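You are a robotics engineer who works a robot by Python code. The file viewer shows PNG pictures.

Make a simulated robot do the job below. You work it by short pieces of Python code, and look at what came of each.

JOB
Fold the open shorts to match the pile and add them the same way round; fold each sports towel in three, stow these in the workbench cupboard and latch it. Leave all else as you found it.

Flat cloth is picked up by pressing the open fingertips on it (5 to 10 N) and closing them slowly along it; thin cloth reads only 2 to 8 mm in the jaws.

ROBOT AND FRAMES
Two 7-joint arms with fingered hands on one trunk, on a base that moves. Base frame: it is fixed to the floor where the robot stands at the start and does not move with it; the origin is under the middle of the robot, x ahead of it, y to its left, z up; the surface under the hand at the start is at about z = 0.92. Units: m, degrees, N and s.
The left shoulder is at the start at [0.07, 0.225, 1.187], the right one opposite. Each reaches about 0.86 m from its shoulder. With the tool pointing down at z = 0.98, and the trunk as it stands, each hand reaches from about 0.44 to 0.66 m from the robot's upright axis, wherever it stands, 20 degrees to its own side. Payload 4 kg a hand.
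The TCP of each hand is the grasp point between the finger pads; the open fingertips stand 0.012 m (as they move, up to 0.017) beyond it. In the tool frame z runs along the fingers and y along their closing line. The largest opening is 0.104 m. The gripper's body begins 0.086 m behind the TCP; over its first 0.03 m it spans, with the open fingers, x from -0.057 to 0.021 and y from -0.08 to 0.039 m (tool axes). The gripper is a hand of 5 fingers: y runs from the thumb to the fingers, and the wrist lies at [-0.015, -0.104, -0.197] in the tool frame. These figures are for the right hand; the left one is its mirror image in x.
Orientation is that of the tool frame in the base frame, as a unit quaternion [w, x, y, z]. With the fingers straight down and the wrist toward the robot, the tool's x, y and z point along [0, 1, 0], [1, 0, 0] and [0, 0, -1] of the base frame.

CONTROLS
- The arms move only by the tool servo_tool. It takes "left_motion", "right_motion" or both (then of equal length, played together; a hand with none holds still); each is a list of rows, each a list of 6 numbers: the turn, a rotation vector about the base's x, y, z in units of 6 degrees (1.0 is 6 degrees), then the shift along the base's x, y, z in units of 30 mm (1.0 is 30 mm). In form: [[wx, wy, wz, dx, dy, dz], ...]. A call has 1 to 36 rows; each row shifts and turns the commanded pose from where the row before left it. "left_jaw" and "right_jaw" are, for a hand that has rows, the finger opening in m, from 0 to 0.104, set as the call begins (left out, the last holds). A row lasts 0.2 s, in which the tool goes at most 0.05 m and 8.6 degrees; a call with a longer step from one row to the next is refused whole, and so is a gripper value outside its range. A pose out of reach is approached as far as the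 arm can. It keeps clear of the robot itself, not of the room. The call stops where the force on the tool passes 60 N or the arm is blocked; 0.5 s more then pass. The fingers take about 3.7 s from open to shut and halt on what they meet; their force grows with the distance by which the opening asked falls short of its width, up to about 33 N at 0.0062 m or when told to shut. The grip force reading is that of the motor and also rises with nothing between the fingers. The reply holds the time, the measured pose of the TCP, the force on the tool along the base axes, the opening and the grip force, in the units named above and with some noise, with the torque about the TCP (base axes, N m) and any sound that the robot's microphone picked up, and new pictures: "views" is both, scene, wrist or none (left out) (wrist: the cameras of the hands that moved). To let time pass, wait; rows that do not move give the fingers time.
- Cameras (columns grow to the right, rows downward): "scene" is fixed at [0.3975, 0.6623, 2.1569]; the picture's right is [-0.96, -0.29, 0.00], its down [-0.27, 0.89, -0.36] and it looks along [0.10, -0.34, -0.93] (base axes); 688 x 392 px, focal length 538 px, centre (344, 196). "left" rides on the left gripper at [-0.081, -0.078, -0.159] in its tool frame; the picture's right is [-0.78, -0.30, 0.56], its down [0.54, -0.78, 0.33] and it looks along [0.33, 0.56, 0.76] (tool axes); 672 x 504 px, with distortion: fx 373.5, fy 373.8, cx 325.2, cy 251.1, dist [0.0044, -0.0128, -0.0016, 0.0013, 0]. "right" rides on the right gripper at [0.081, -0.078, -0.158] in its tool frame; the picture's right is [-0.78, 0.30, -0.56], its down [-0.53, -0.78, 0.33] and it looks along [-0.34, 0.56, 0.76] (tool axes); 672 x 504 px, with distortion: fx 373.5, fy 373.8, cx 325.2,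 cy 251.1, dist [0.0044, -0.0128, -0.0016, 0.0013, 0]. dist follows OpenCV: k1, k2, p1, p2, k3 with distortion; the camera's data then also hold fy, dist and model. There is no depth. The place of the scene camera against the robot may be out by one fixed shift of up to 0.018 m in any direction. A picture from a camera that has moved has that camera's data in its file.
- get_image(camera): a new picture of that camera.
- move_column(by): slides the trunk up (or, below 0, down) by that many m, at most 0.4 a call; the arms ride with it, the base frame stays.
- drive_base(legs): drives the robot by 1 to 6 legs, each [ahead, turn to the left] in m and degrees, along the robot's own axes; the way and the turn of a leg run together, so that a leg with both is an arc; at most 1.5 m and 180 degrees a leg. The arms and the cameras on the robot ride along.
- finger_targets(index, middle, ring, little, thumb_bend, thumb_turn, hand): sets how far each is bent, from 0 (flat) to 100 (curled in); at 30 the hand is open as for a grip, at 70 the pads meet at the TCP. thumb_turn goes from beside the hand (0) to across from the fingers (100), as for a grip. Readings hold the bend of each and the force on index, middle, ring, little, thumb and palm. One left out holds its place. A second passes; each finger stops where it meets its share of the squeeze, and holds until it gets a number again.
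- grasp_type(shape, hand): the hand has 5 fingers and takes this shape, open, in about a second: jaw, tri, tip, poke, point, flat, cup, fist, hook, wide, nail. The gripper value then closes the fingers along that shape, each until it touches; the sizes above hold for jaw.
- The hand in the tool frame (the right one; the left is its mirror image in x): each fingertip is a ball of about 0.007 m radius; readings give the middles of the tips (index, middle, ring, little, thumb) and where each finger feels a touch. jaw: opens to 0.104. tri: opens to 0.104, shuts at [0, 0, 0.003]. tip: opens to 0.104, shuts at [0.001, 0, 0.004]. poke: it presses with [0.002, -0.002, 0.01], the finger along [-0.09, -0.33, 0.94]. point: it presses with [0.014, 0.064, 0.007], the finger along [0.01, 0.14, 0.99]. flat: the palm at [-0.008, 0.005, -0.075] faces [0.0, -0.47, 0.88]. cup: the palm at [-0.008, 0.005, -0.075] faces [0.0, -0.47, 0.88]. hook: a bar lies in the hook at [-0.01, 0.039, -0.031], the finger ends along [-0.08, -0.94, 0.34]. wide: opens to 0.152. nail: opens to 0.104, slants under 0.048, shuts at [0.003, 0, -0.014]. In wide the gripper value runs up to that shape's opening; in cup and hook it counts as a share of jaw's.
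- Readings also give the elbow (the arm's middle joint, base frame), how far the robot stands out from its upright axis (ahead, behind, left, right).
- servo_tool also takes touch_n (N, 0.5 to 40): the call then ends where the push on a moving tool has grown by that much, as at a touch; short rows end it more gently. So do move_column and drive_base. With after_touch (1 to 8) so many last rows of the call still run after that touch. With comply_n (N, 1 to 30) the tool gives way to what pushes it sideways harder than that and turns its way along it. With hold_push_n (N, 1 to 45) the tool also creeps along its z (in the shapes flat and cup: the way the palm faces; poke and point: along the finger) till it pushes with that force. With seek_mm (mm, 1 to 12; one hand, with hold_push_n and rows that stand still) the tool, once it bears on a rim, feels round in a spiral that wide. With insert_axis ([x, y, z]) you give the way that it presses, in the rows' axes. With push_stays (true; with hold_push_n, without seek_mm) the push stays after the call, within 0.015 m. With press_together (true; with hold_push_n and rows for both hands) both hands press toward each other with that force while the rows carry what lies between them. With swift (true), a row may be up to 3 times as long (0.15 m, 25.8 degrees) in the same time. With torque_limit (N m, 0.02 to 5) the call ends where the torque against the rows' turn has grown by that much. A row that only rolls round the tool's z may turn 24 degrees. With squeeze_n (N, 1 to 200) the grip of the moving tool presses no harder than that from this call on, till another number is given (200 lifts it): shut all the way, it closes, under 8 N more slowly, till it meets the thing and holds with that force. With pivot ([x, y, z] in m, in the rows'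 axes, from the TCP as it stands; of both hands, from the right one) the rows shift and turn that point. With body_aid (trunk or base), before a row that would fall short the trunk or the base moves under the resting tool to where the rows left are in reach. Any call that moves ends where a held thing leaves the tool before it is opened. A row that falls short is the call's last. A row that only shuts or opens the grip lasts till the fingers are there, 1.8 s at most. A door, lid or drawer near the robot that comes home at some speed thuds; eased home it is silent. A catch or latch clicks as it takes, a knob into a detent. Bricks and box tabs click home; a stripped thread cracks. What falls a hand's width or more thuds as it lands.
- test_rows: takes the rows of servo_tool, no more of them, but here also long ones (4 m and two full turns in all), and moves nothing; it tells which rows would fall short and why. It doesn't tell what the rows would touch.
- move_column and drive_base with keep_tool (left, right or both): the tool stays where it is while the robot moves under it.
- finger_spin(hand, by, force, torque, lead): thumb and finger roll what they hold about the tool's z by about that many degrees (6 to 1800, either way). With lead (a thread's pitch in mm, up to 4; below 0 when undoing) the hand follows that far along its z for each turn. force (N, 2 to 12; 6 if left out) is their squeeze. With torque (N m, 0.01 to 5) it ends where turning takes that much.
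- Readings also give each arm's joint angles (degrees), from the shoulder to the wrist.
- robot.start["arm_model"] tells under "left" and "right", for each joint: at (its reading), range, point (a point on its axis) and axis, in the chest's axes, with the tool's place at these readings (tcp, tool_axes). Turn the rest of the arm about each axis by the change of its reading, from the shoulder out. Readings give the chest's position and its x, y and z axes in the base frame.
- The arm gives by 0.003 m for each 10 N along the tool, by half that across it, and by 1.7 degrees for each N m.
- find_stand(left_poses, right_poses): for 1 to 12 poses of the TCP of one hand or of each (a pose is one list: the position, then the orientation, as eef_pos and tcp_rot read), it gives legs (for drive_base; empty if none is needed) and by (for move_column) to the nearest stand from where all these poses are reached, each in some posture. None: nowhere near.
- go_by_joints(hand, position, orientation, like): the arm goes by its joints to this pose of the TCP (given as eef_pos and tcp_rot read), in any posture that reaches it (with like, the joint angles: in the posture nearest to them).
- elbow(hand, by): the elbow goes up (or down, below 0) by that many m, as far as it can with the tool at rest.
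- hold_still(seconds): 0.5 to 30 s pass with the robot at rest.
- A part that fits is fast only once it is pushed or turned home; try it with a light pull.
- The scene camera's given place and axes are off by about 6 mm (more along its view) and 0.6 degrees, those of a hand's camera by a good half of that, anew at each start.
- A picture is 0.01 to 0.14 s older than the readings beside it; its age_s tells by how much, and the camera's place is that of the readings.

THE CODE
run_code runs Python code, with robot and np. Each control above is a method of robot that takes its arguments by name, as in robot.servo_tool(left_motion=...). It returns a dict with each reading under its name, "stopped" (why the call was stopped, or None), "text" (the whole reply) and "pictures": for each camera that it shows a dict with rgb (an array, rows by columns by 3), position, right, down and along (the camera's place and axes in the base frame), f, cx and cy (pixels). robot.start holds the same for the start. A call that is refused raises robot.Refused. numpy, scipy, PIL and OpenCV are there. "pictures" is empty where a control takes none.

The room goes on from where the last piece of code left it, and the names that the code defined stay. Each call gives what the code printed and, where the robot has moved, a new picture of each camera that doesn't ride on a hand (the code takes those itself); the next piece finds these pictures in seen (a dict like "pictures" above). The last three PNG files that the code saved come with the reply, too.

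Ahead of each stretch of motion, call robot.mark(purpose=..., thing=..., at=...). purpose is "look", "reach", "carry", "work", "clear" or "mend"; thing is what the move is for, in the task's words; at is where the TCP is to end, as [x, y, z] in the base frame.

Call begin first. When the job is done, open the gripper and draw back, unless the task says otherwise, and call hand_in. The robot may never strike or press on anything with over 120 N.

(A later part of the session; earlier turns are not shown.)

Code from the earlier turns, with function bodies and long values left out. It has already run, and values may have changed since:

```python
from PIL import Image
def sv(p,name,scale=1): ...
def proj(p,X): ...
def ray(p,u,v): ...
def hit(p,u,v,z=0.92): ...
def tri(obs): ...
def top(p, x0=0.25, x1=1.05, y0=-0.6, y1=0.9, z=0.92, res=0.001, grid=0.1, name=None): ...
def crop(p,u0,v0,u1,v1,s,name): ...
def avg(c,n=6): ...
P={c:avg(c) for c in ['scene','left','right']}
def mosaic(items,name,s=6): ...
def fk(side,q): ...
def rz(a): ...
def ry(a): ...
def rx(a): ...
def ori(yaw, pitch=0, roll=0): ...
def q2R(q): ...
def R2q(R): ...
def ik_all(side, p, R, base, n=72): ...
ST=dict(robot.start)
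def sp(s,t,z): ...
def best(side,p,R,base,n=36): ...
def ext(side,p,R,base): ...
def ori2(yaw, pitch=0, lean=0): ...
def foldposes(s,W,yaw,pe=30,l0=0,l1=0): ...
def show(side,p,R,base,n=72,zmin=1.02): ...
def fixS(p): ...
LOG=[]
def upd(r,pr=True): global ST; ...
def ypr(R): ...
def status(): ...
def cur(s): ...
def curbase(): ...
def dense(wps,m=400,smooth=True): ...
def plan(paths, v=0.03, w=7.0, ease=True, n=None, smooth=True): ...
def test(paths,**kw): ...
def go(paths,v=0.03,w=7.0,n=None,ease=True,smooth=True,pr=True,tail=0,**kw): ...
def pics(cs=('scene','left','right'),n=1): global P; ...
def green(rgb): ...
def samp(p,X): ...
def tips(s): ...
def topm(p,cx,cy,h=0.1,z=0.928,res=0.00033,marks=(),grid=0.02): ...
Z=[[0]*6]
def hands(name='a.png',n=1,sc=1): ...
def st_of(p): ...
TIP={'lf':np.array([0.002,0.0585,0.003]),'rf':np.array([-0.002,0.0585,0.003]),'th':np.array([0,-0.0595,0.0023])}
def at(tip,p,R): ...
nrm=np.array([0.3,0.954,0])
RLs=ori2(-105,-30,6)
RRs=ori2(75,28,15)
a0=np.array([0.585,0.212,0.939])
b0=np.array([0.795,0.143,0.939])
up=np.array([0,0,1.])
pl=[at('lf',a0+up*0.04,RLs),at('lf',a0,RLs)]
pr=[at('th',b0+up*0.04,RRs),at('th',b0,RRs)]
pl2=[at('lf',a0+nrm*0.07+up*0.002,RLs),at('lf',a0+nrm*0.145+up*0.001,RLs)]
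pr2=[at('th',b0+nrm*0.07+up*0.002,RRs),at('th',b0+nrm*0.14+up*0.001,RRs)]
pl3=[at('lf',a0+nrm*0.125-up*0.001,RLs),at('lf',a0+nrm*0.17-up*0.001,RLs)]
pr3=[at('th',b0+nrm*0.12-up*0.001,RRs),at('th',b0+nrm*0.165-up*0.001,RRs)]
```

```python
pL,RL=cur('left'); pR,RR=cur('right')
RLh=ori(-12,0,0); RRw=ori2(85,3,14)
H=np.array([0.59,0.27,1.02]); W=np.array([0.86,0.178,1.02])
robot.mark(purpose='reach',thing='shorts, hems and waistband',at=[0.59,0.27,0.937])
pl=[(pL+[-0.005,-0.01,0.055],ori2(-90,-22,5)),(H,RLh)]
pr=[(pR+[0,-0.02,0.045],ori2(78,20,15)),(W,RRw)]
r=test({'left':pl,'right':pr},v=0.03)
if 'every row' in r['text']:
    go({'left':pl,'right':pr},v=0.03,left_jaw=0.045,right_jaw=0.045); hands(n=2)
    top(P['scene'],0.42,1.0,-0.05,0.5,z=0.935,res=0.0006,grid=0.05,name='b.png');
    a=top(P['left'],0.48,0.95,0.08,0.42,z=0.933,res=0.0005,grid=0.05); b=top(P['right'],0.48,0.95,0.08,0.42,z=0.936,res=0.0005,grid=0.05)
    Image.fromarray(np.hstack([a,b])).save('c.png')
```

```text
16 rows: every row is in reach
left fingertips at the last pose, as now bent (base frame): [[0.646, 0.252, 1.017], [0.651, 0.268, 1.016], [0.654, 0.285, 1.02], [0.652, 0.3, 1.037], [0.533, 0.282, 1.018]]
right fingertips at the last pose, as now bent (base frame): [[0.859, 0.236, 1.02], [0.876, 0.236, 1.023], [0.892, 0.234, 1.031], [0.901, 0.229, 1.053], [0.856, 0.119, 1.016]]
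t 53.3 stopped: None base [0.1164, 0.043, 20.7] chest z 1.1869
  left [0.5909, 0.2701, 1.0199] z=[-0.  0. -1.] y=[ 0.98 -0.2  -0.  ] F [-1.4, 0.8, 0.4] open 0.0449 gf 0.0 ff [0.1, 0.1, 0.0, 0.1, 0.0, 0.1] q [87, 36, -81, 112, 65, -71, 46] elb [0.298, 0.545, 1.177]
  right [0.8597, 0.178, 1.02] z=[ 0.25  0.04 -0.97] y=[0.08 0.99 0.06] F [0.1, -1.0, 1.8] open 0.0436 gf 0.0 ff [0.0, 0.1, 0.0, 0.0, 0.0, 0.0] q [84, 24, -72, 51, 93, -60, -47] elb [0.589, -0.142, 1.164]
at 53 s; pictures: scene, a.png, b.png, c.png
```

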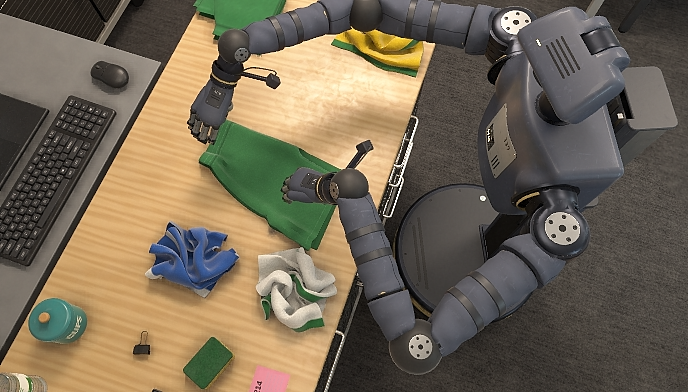

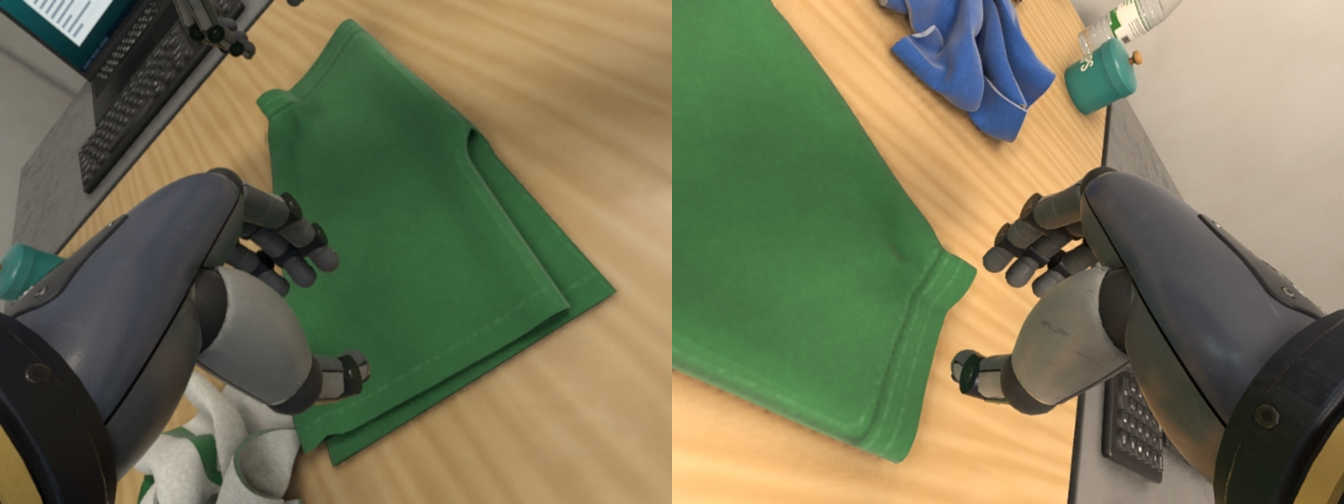

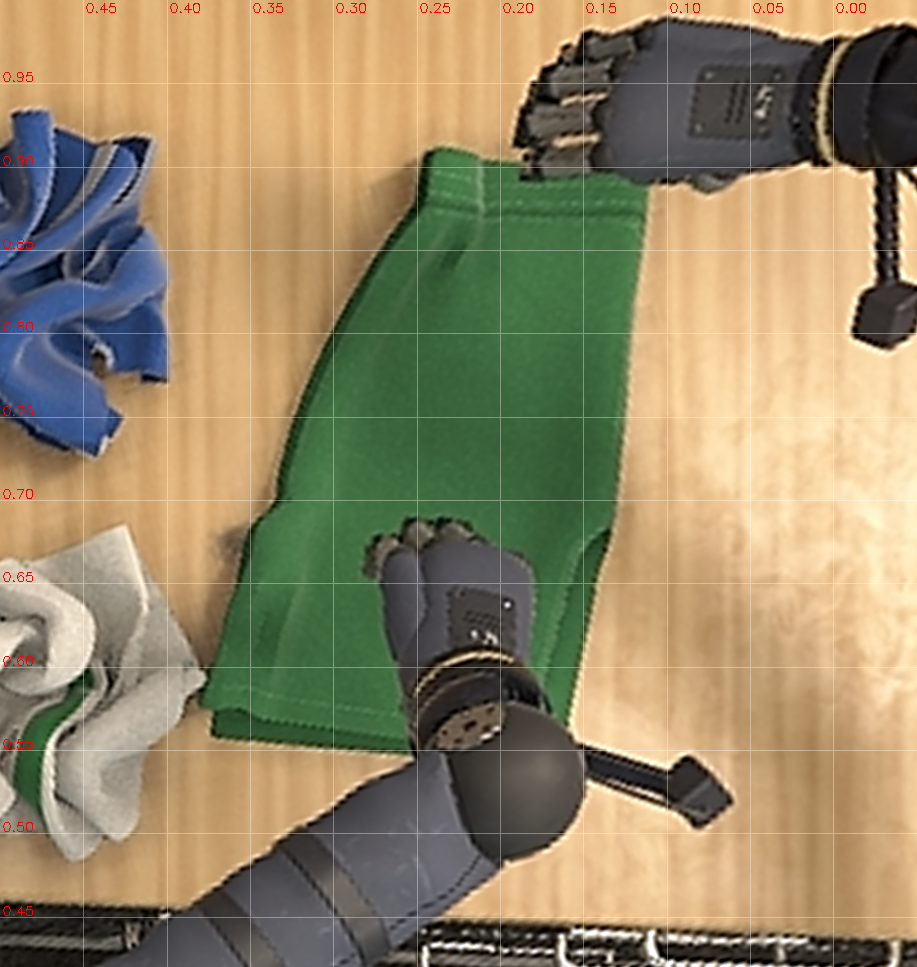

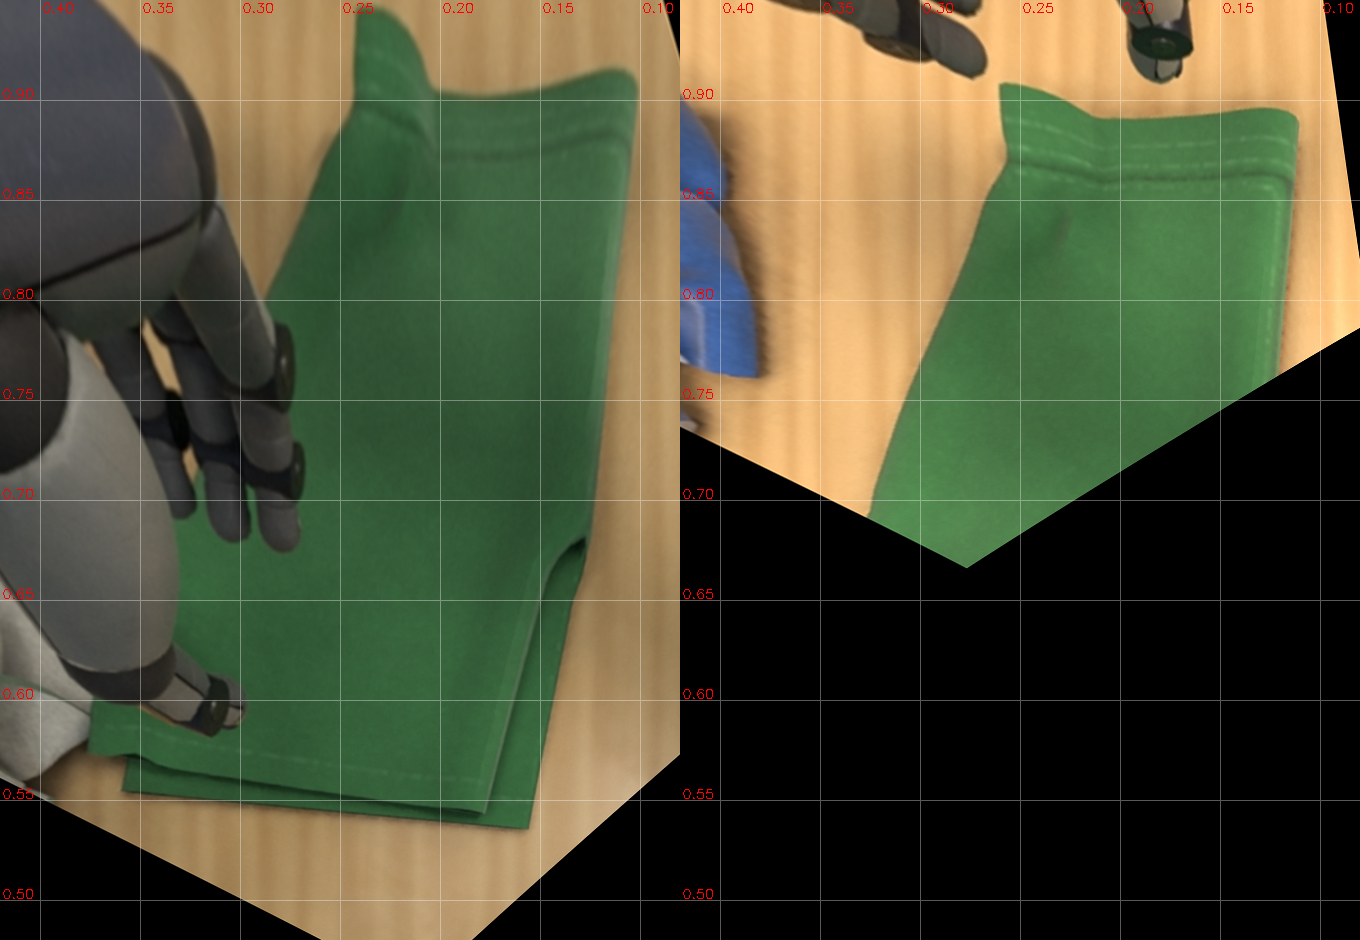

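```python
def down(targets,push=7,rows=8):
    go({s:[t] for s,t in targets.items()},v=0.02,pr=False)
    upd(robot.servo_tool(**{s+'_motion':Z*rows for s in targets},hold_push_n=push))
def pinch(shifts,push=7,nrows=7,extra=5):
    kw={}
    for s,d in shifts.items():
        d=np.array(d)/nrows/0.03; kw[s+'_motion']=[[0,0,0,d[0],d[1],0]]*nrows+Z*extra; kw[s+'_jaw']=0.0
    upd(robot.servo_tool(**kw,hold_push_n=push))
RRw=ori2(87,2,10)
def turnpath(H,RH,W,RW,W1,ang_,zl,k=4):
    pl=[];pr=[]
    for f in np.linspace(0,1,k+1):
        Q=rz(ang_*f); d=Q@(H-W); d1=rz(ang_)@(H-W)
        Hf=H+(W1+d1-H)*f
        Hf[2]=H[2]+zl; Wf=Hf-d; Wf[2]=W[2]+zl
        pl.append((Hf,Q@RH)); pr.append((Wf,Q@RW))
    return pl,pr
pl,pr=turnpath(np.array([0.621,0.264,0.937]),RLh,np.array([0.868,0.178,0.937]),RRw,np.array([0.655,-0.10,0.937]),-88,0.015)
for a_,b_ in zip(pl,pr): print(a_[0].round(3),b_[0].round(3))
r=test({'left':pl,'right':pr},v=0.03)
if 'every row' in r['text']:
    down({'left':(np.array([0.603,0.268,0.942]),RLh),'right':(np.array([0.866,0.178,0.942]),RRw)})
    print(tips('left'),tips('right'))
    robot.mark(purpose='work',thing='shorts, pinch hems and waistband',at=[0.62,0.264,0.937])
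    pinch({'left':[0.016,-0.003],'right':[0,0]})
    hands()
```

```text
[0.621 0.264 0.952] [0.868 0.178 0.952]
[0.649 0.235 0.952] [0.846 0.063 0.952]
[0.677 0.207 0.952] [ 0.795 -0.027  0.952]
[0.704 0.178 0.952] [ 0.726 -0.082  0.952]
[0.732 0.15  0.952] [ 0.655 -0.1    0.952]
19 rows: left hand would fall short: row 18, 19 (row 18: the arm is stretched; short by 0.01 m and 5.0 degrees; no clear posture reaches the last pose from here; it does with the base 0.1 m ahead and 0.0 to the left; it does with the tool turned by [17.0, -25.0, 0.0] degrees about the base axes; with body_aid the robot looks for a place from which the rows are in reach)
left fingertips at the last pose, as now bent (base frame): [[0.721, 0.122, 0.948], [0.738, 0.119, 0.948], [0.754, 0.115, 0.952], [0.768, 0.111, 0.964], [0.737, 0.179, 0.949]]
right fingertips at the last pose, as now bent (base frame): [[0.685, -0.095, 0.948], [0.685, -0.112, 0.951], [0.685, -0.128, 0.958], [0.686, -0.14, 0.972], [0.624, -0.1, 0.949]]
at 53 s; pictures: scene
```

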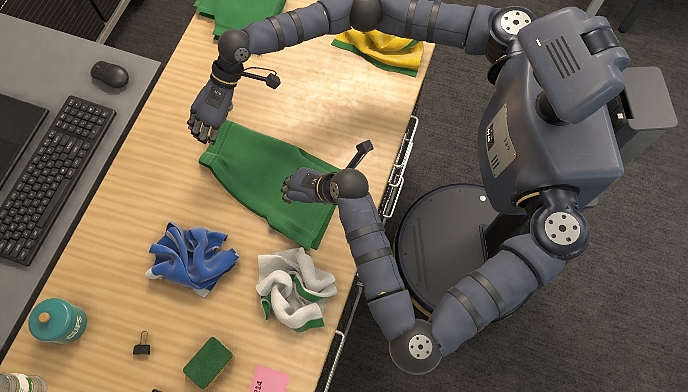

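```python
RLh=ori(3,0,0)
W1=np.array([0.635,-0.095,0.937])
pl,pr=turnpath(np.array([0.621,0.266,0.937]),RLh,np.array([0.868,0.178,0.937]),RRw,W1,-88,0.015)
r=test({'left':pl,'right':pr},v=0.03)
if 'every row' in r['text']:
    down({'left':(np.array([0.603,0.266,0.942]),RLh),'right':(np.array([0.866,0.178,0.942]),RRw)})
    print(tips('left'),tips('right'))
    robot.mark(purpose='work',thing='shorts, pinch hems and waistband',at=[0.62,0.266,0.937])
    pinch({'left':[0.016,0.0],'right':[0,0]})
    hands()
```

```text
19 rows: every row is in reach
left fingertips at the last pose, as now bent (base frame): [[0.711, 0.125, 0.948], [0.727, 0.127, 0.948], [0.744, 0.127, 0.952], [0.759, 0.127, 0.964], [0.711, 0.185, 0.949]]
right fingertips at the last pose, as now bent (base frame): [[0.665, -0.09, 0.948], [0.665, -0.107, 0.951], [0.665, -0.123, 0.958], [0.666, -0.135, 0.972], [0.604, -0.095, 0.949]]
t 57.3 stopped: None base [0.1164, 0.043, 20.7] chest z 1.1869
  left [0.6023, 0.265, 0.9355] z=[ 0. -0. -1.] y=[1.   0.05 0.  ] F [-0.2, 0.4, 5.4] open 0.0422 gf 0.1 ff [0.0, 0.0, 0.0, 0.1, 0.0, 0.0] q [78, 32, -86, 110, 47, -74, 65] elb [0.314, 0.526, 1.129]
  right [0.8664, 0.1781, 0.9369] z=[ 0.17  0.02 -0.98] y=[0.04 1.   0.02] F [-0.7, 0.6, 3.9] open 0.0452 gf 0.1 ff [0.1, 0.0, 0.1, 0.1, 0.0, 0.0] q [79, 16, -69, 34, 96, -61, -61] elb [0.582, -0.098, 1.132]
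[[0.6315 0.2604 0.9308]
 [0.631  0.2775 0.9318]
 [0.6308 0.2943 0.9355]
 [0.6316 0.3082 0.9474]
 [0.5719 0.2635 0.931 ]] [[0.8626 0.2083 0.9326]
 [0.8791 0.2074 0.9355]
 [0.8948 0.2066 0.9421]
 [0.907  0.207  0.9566]
 [0.8657 0.147  0.9334]]
t 60.3 stopped: None base [0.1164, 0.043, 20.7] chest z 1.1869
  left [0.6185, 0.2645, 0.9358] z=[ 0.  0. -1.] y=[1.   0.05 0.  ] F [0.8, 0.0, 7.9] open 0.0 gf 32.9 ff [0.0, 0.0, 0.1, 0.1, 0.1, 0.0] q [78, 30, -86, 106, 47, -72, 63] elb [0.321, 0.519, 1.129]
  right [0.8664, 0.1782, 0.9369] z=[ 0.17  0.02 -0.98] y=[0.04 1.   0.03] F [-1.5, 0.3, 6.3] open 0.0 gf 32.3 ff [0.0, 0.1, 0.1, 0.1, 0.0, 0.0] q [79, 16, -68, 34, 96, -61, -61] elb [0.582, -0.098, 1.132]
at 61 s; pictures: scene, a.png
```

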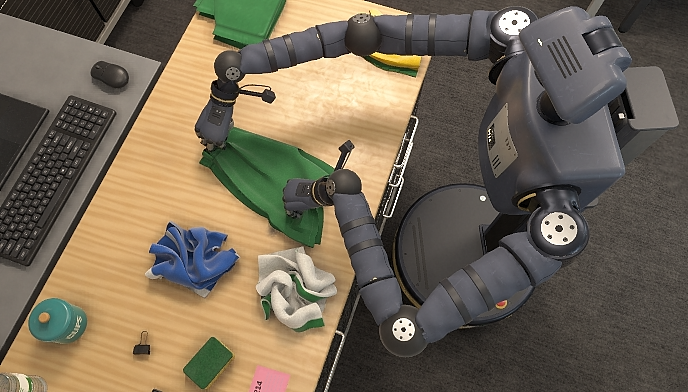

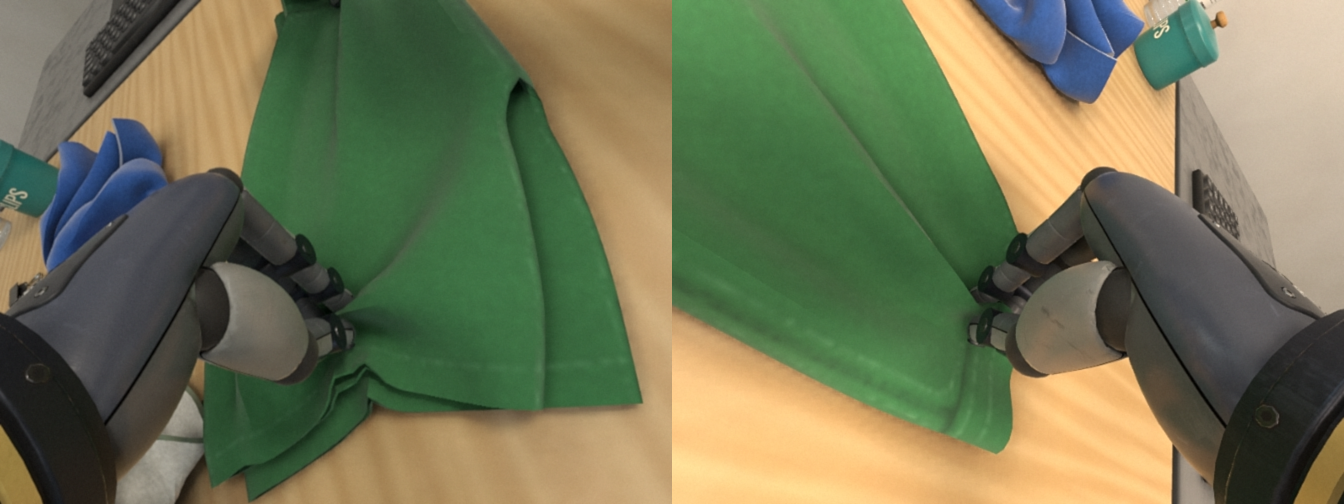

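```python
H,RH=cur('left'); W,RW=cur('right')
pl,pr=turnpath(H,RH,W,RW,W1,-88,0.012,k=6)
robot.mark(purpose='carry',thing='shorts, turn them like the pile',at=pr[-1][0].tolist())
go({'left':pl[:4],'right':pr[:4]},v=0.022,w=5)
hands()
```

```text
t 64.3 stopped: None base [0.1164, 0.043, 20.7] chest z 1.187
  left [0.6658, 0.211, 0.9431] z=[-0.  0. -1.] y=[ 0.76 -0.66 -0.  ] F [-2.3, 1.3, -0.6] open 0.0 gf 32.6 ff [0.1, 0.0, 0.0, 0.0, 0.0, 0.0] q [80, 22, -84, 85, 79, -55, 2] elb [0.355, 0.485, 1.135]
  right [0.7853, -0.0241, 0.9449] z=[ 0.13 -0.1  -0.99] y=[0.72 0.69 0.02] F [1.0, 2.2, 2.8] open 0.0 gf 33.1 ff [0.1, 0.0, 0.1, 0.0, 0.1, 0.0] q [72, 61, -74, 101, 60, -57, 18] elb [0.518, -0.342, 1.136]
at 64 s; pictures: scene, a.png
```

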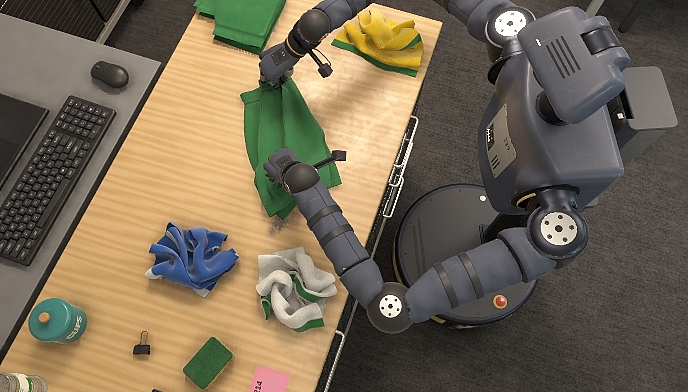

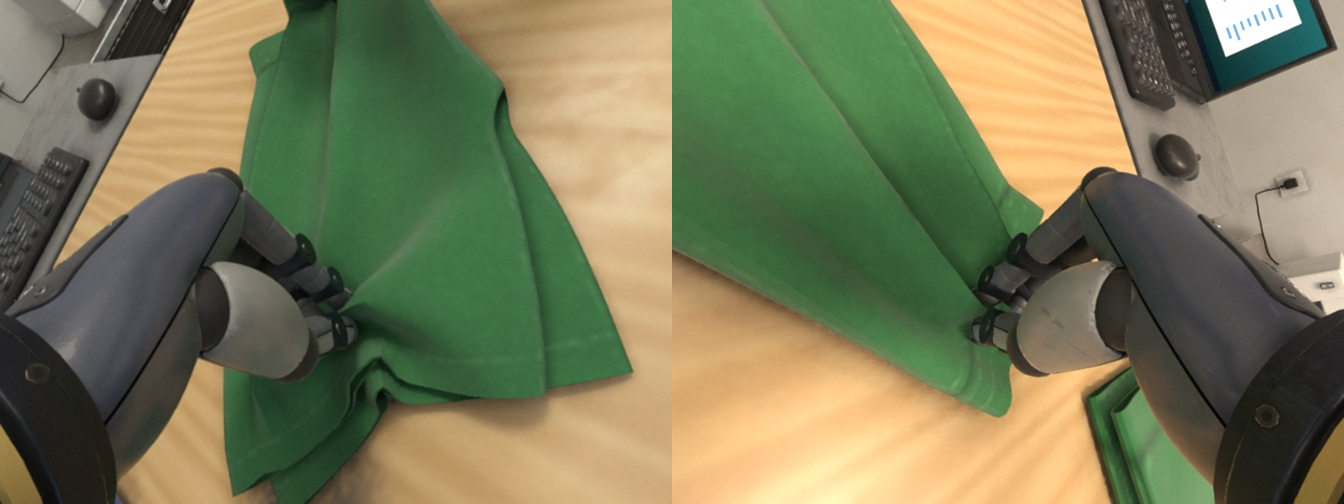

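```python
pl_end=(pl[-1][0]-[0,0,0.008],pl[-1][1]); pr_end=(pr[-1][0]-[0,0,0.008],pr[-1][1])
go({'left':pl[4:-1]+[pl_end],'right':pr[4:-1]+[pr_end]},v=0.022,w=5)
hands(n=2)
top(P['scene'],0.42,1.1,-0.4,0.4,z=0.935,res=0.0008,grid=0.05,name='b.png');
```

```text
t 66.9 stopped: None base [0.1164, 0.043, 20.7] chest z 1.187
  left [0.7119, 0.1556, 0.942] z=[ 0.   -0.01 -1.  ] y=[ 0.08 -1.    0.01] F [-1.5, 0.0, 5.4] open 0.0 gf 32.8 ff [0.0, 0.0, 0.0, 0.0, 0.0, 0.0] q [81, -4, -79, 37, 110, -75, -70] elb [0.421, 0.351, 1.142]
  right [0.6346, -0.0954, 0.9422] z=[ 0.03 -0.18 -0.98] y=[ 1.   -0.01  0.03] F [0.5, 1.3, 2.2] open 0.0 gf 33.7 ff [0.0, 0.0, 0.0, 0.1, 0.0, 0.0] q [67, 70, -76, 136, 39, -96, 81] elb [0.482, -0.382, 1.139]
at 67 s; pictures: scene, a.png, b.png
```

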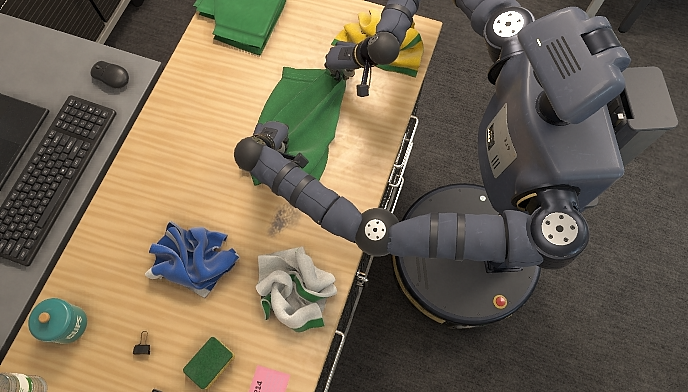

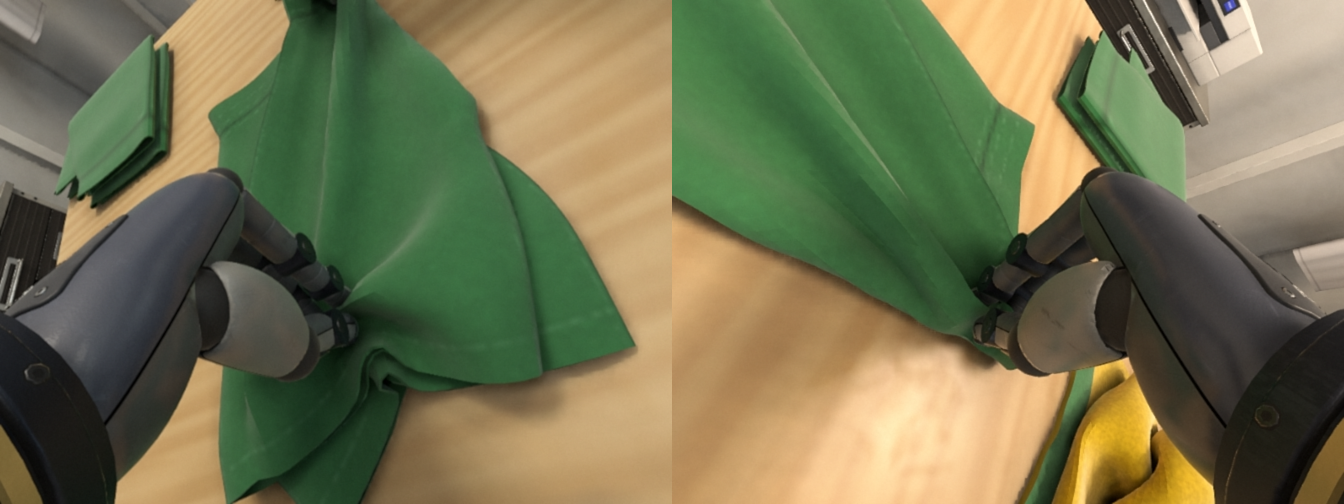

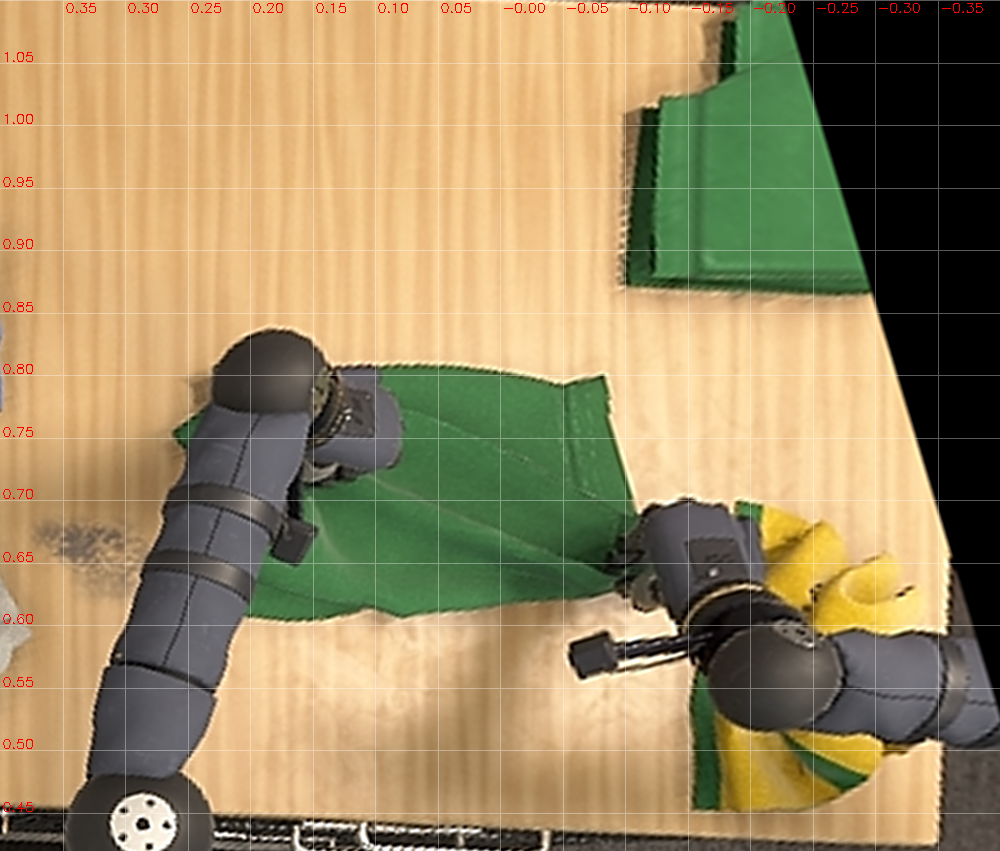

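```python
pL,RL=cur('left'); pR,RR=cur('right')
robot.mark(purpose='mend',thing='shorts, upper waistband back over the lower one',at=[0.715,-0.083,0.945])
go({'right':[(np.array([0.675,-0.09,0.953]),rz(5)@RR),(np.array([0.718,-0.083,0.944]),rz(10)@RR)]},v=0.015,pr=False)
pR,RR=cur('right')
go({'left':[(pL-[0,0,0.002],RL)],'right':[(pR-[0,0,0.003],RR)]},n=10,ease=False,left_jaw=0.05,right_jaw=0.05)
hands()
```

```text
t 72.7 stopped: None base [0.1164, 0.043, 20.7] chest z 1.1875
  left [0.7131, 0.1556, 0.9382] z=[ 0.   -0.01 -1.  ] y=[ 0.08 -1.    0.01] F [0.2, 0.4, 1.8] open 0.0502 gf 0.1 ff [0.0, 0.0, 0.0, 0.0, 0.1, 0.1] q [82, -4, -81, 37, 113, -74, -70] elb [0.421, 0.35, 1.144]
  right [0.7192, -0.0825, 0.94] z=[ 0.05 -0.18 -0.98] y=[0.99 0.16 0.03] F [1.0, 0.6, 3.3] open 0.0158 gf 1.0 ff [0.0, 0.0, 0.0, 0.0, 0.0, 0.1] q [69, 66, -76, 119, 42, -81, 63] elb [0.496, -0.369, 1.139]
at 73 s; pictures: scene, a.png
```

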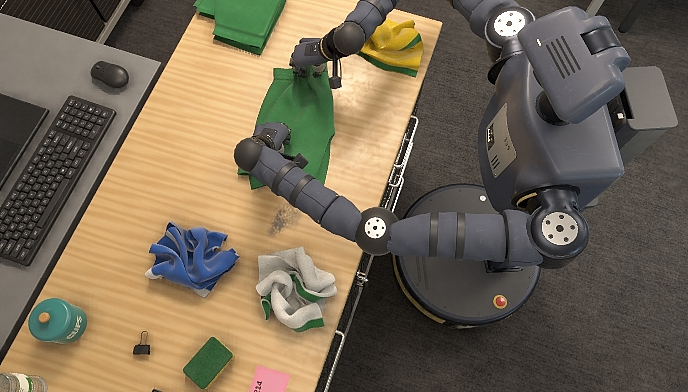

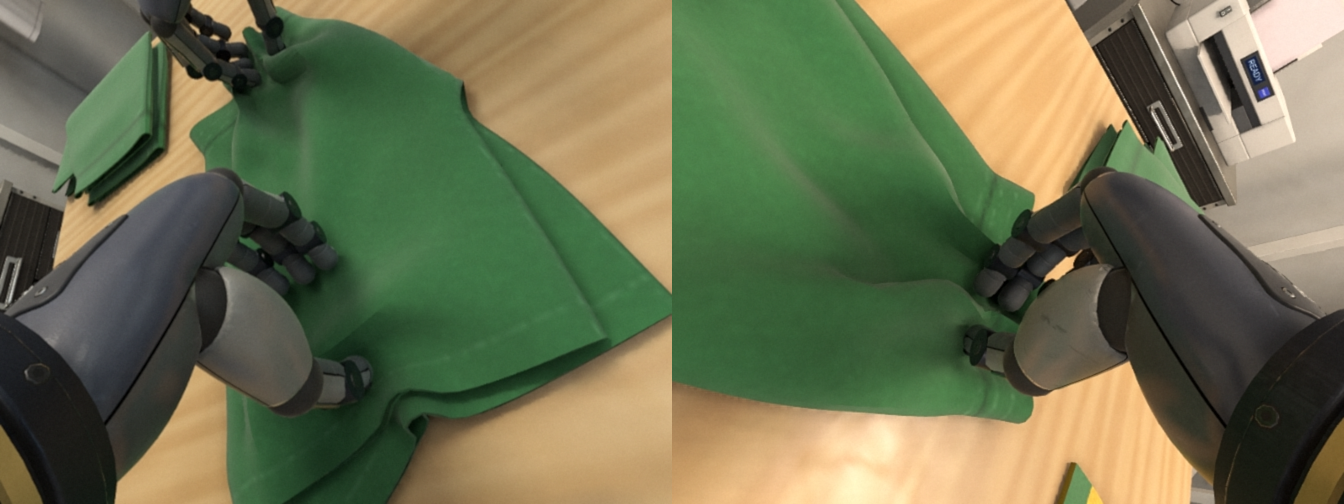

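```python
print(LOG[-1][:60],[l for l in LOG[-1].split('\n') if 'right' in l or ':' not in l])
pL,RL=cur('left'); pR,RR=cur('right')
robot.mark(purpose='clear',thing='shorts',at=(pR+[0,0,0.09]).tolist())
go({'right':[(pR+[0,0,0.002],RR)]},n=8,ease=False,right_jaw=0.055)
pR,RR=cur('right')
go({'left':[(pL+[0,0,0.04],RL),(np.array([0.66,0.25,1.06]),ori(-60))],'right':[(pR+[0,0,0.04],RR),(np.array([0.70,-0.15,1.05]),ori(45))]},v=0.03)
hands(n=2)
top(P['scene'],0.42,1.1,-0.4,0.4,z=0.935,res=0.0008,grid=0.05,name='b.png');
```

```text
time: 72.7
left_eef_pos: [0.7131, 0.1556, 0.9382]
left_tcp_r ['right_eef_pos: [0.7192, -0.0825, 0.94]', 'right_tcp_rot: [0.078, 0.647, 0.757, -0.049]', 'right_contact_force: [1.0, 0.6, 3.3]', 'right_ft_torque: [-0.04, 0.47, -0.01]', 'right_opening: 0.0158', 'right_finger_force: 1.0', 'right_shape: jaw', 'right_bend: [66.0, 65.0, 69.0, 69.0, 63.0, 100.0]', 'right_finger forces: [0.0, 0.0, 0.0, 0.0, 0.0, 0.1]', 'right_fingertips: [[0.0053, 0.0123, 0.0041], [-0.0105, 0.0133, 0.0029], [-0.0269, 0.0082, -0.0001], [-0.0428, 0.0112, -0.012], [0.0, -0.017, 0.0037]]', 'right_joint angles: [69.4, 66.5, -76.0, 119.4, 41.6, -81.1, 63.2]', 'right_elbow: [0.496, -0.369, 1.139]', "right joints allow a turn about the tool's z of: [110.0, -220.0]"]
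t 76.3 stopped: None base [0.1164, 0.043, 20.7] chest z 1.1874
  left [0.7131, 0.1555, 0.9381] z=[ 0.   -0.01 -1.  ] y=[ 0.08 -1.    0.01] F [0.0, 0.5, 1.9] open 0.0502 gf 0.0 ff [0.0, 0.1, 0.0, 0.1, 0.1, 0.0] q [82, -4, -81, 37, 113, -74, -70] elb [0.421, 0.35, 1.144]
  right [0.7183, -0.0831, 0.9414] z=[ 0.05 -0.18 -0.98] y=[0.99 0.16 0.03] F [1.0, 0.2, 1.9] open 0.0261 gf 0.2 ff [0.1, 0.0, 0.0, 0.0, 0.0, 0.0] q [70, 67, -76, 120, 42, -81, 63] elb [0.495, -0.369, 1.14]
t 78.8 stopped: None base [0.1164, 0.043, 20.7] chest z 1.1858
  left [0.6593, 0.2503, 1.0606] z=[-0.   -0.01 -1.  ] y=[ 0.5  -0.86  0.  ] F [-1.0, -0.1, 0.4] open 0.0502 gf 0.0 ff [0.1, 0.1, 0.0, 0.0, 0.0, 0.1] q [94, 24, -84, 76, 110, -66, -30] elb [0.351, 0.495, 1.21]
  right [0.6996, -0.1498, 1.0509] z=[ 0.    0.01 -1.  ] y=[0.7  0.71 0.  ] F [0.5, -0.1, 2.0] open 0.0545 gf 0.0 ff [0.0, 0.0, 0.1, 0.0, 0.0, 0.0] q [76, 87, -64, 112, 94, -64, 0] elb [0.409, -0.437, 1.186]
at 79 s; pictures: scene, a.png, b.png
```

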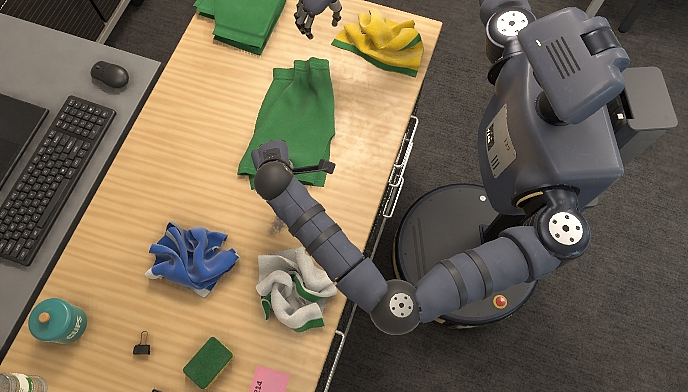

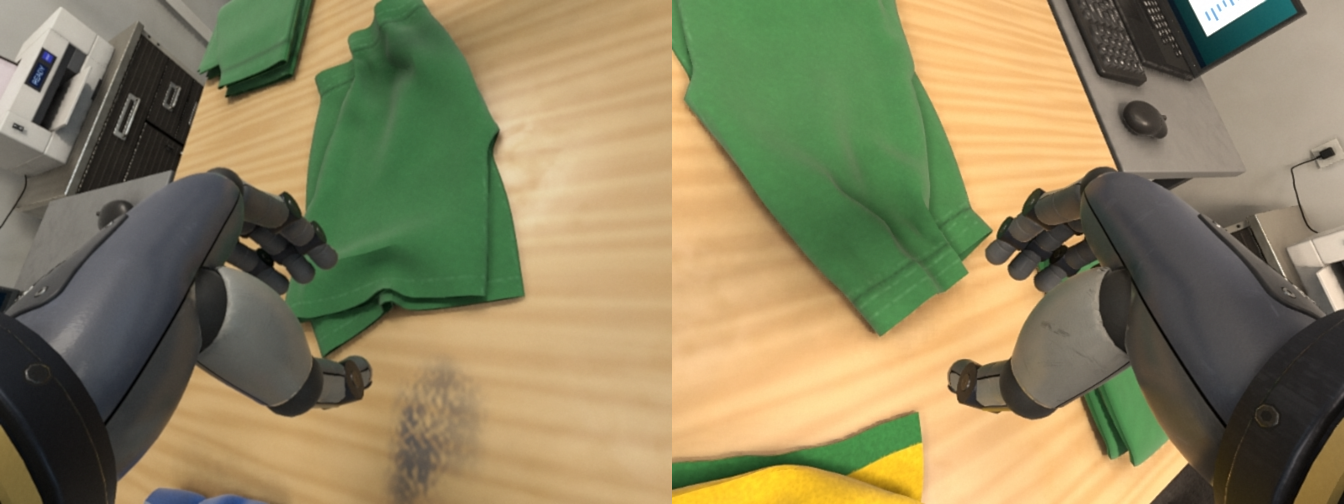

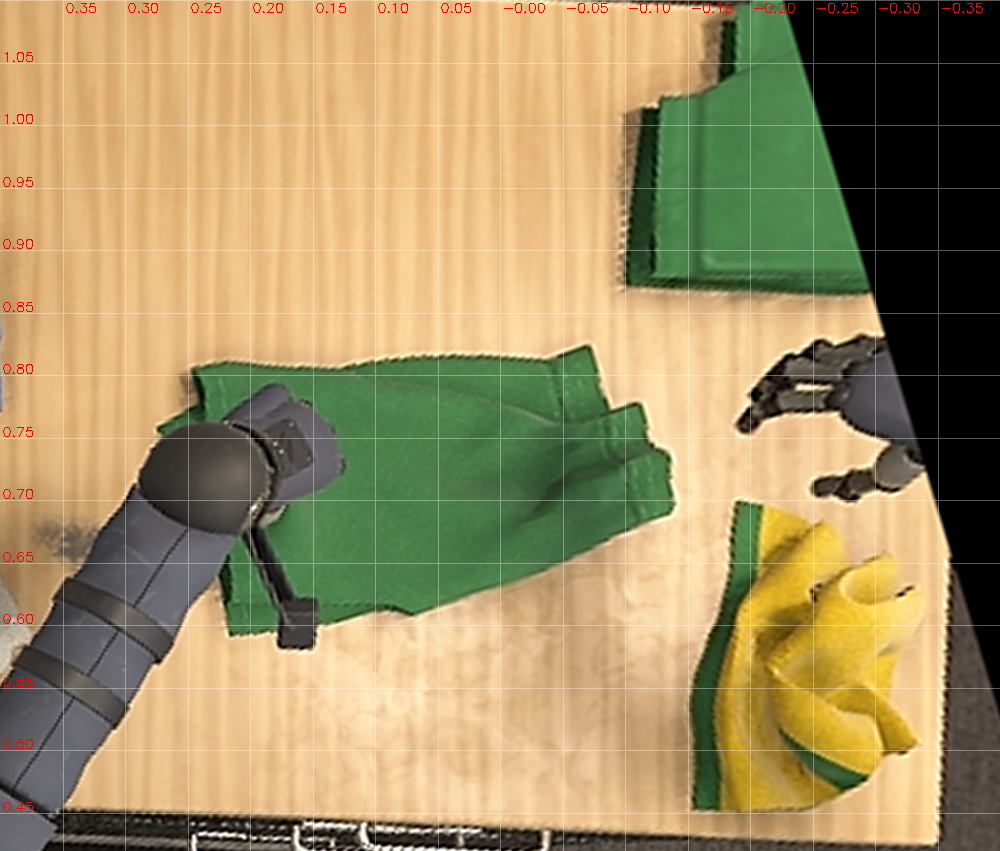

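```python
a=top(P['left'],0.55,0.9,-0.2,0.33,z=0.933,res=0.0005,grid=0.05); b=top(P['right'],0.55,0.9,-0.2,0.33,z=0.936,res=0.0005,grid=0.05)
Image.fromarray(np.vstack([a,b])).save('a.png')
crop(P['left'],270,0,550,380,3,'b.png'); P3=dict(P)
```

```text
at 79 s; pictures: a.png, b.png
```

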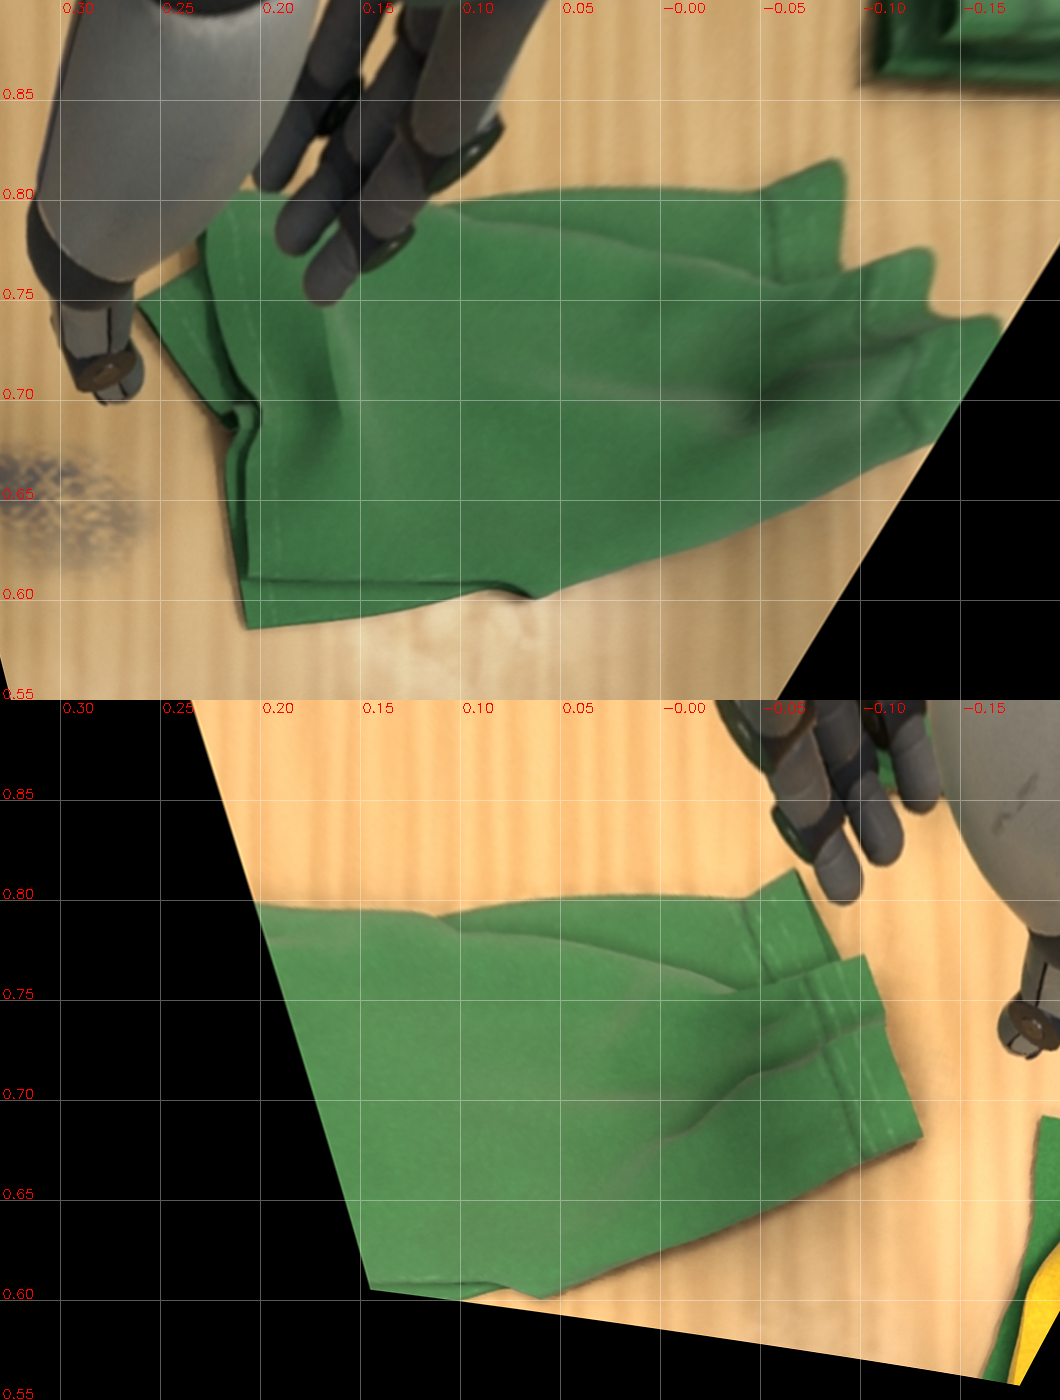

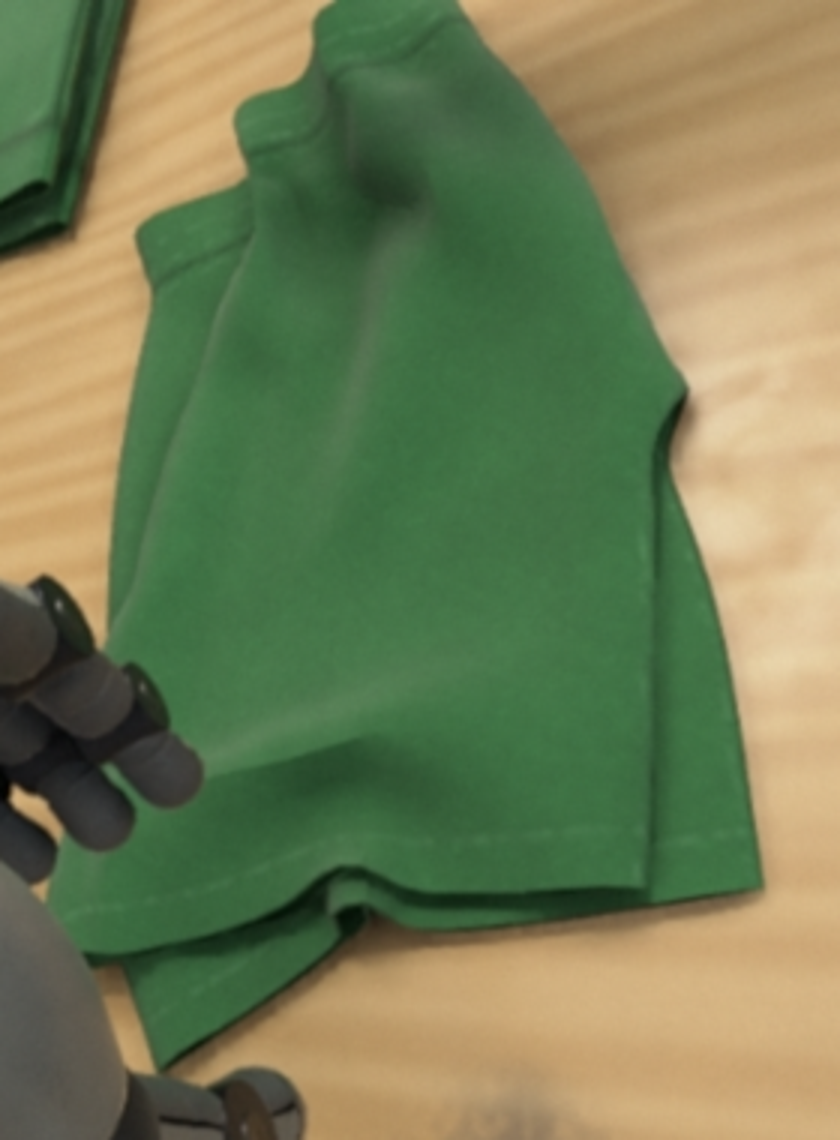

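```python
def tipat(side,i,p,R): return (np.array(p)-R@np.array(ST[side+'_fingertips'][i]),R)
RLs=ori(-62,25,0); RRs=ori(38,-20,0)
a0=np.array([0.743,0.244,0.9305]); a1=a0+[0.036,0.016,0]
b0=np.array([0.742,-0.075,0.935]); b1=b0+[0.044,0.034,0]
pl=[tipat('left',4,a0+up*0.035,RLs),tipat('left',4,a0,RLs)]; pr=[tipat('right',0,b0+up*0.04,RRs),tipat('right',0,b0,RRs)]
pl2=[tipat('left',4,a1,RLs)]; pr2=[tipat('right',0,b1,RRs)]
r=test({'left':pl+pl2,'right':pr+pr2},v=0.02)
if 'every row' in r['text']:
    robot.mark(purpose='mend',thing='shorts, smooth the pleats',at=pr2[0][0].tolist())
    go({'left':pl,'right':pr},v=0.02)
    go({'left':pl2,'right':pr2},v=0.008)
    hands()
```

```text
14 rows: every row is in reach
left fingertips at the last pose, as now bent (base frame): [[0.802, 0.205, 0.957], [0.817, 0.213, 0.957], [0.83, 0.222, 0.96], [0.843, 0.231, 0.973], [0.779, 0.26, 0.93]]
right fingertips at the last pose, as now bent (base frame): [[0.787, -0.042, 0.934], [0.797, -0.055, 0.934], [0.809, -0.068, 0.938], [0.822, -0.075, 0.948], [0.739, -0.087, 0.959]]
t 81.4 stopped: None base [0.1164, 0.043, 20.7] chest z 1.1863
  left [0.7565, 0.2191, 0.9472] z=[ 0.2  -0.37 -0.91] y=[ 0.43 -0.8   0.42] F [-0.7, 0.1, 2.5] open 0.0498 gf 0.0 ff [0.0, 0.1, 0.0, 0.0, 0.0, 0.1] q [72, 11, -70, 47, 121, -55, -68] elb [0.379, 0.431, 1.093]
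  right [0.7214, -0.1, 0.9494] z=[-0.27 -0.21 -0.94] y=[ 0.74  0.58 -0.34] F [1.1, 0.4, 2.8] open 0.0545 gf 0.0 ff [0.0, 0.0, 0.0, 0.0, 0.0, 0.0] q [75, 66, -74, 99, 80, -78, 15] elb [0.503, -0.364, 1.152]
t 83.7 stopped: None base [0.1164, 0.043, 20.7] chest z 1.1862
  left [0.7926, 0.2347, 0.9473] z=[ 0.2  -0.37 -0.91] y=[ 0.42 -0.8   0.42] F [-2.2, -0.1, 2.6] open 0.0502 gf 0.1 ff [0.0, 0.0, 0.0, 0.1, 0.1, 0.1] q [78, -4, -64, 12, 124, -67, -85] elb [0.418, 0.352, 1.127]
  right [0.765, -0.0648, 0.9508] z=[-0.27 -0.21 -0.94] y=[ 0.74  0.58 -0.34] F [-0.2, 0.3, 1.3] open 0.0548 gf 0.0 ff [0.0, 0.1, 0.0, 0.0, 0.1, 0.0] q [77, 56, -73, 86, 79, -79, 12] elb [0.536, -0.319, 1.146]
at 84 s; pictures: scene, a.png
```

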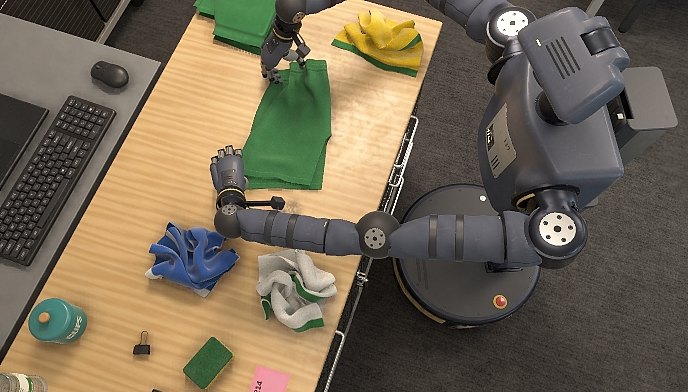

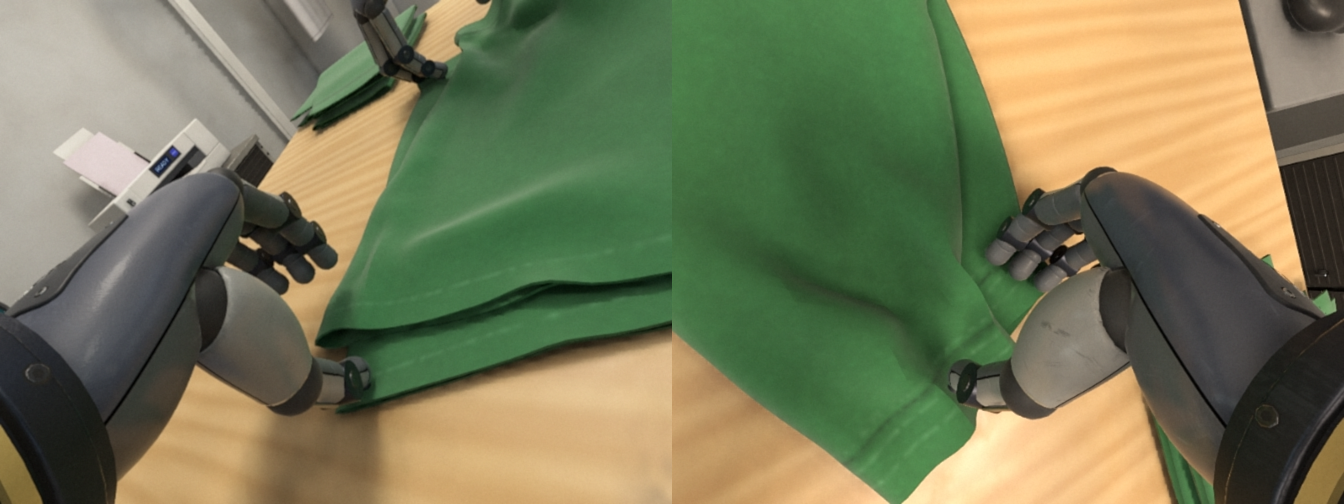

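```python
pics(n=2)
a=top(P['right'],0.6,0.88,-0.2,0.1,z=0.94,res=0.0004,grid=0.05); b=top(P['scene'],0.6,0.88,-0.2,0.1,z=0.94,res=0.0004,grid=0.05)
Image.fromarray(np.hstack([a,b])).save('a.png'); crop(P['left'],340,0,672,200,4,'b.png'); print(tips('right'))
```

```text
[[ 0.7857 -0.0404  0.9352]
 [ 0.7964 -0.0543  0.9351]
 [ 0.8086 -0.067   0.9384]
 [ 0.8218 -0.0736  0.9492]
 [ 0.7385 -0.0853  0.9595]]
at 84 s; pictures: a.png, b.png
```

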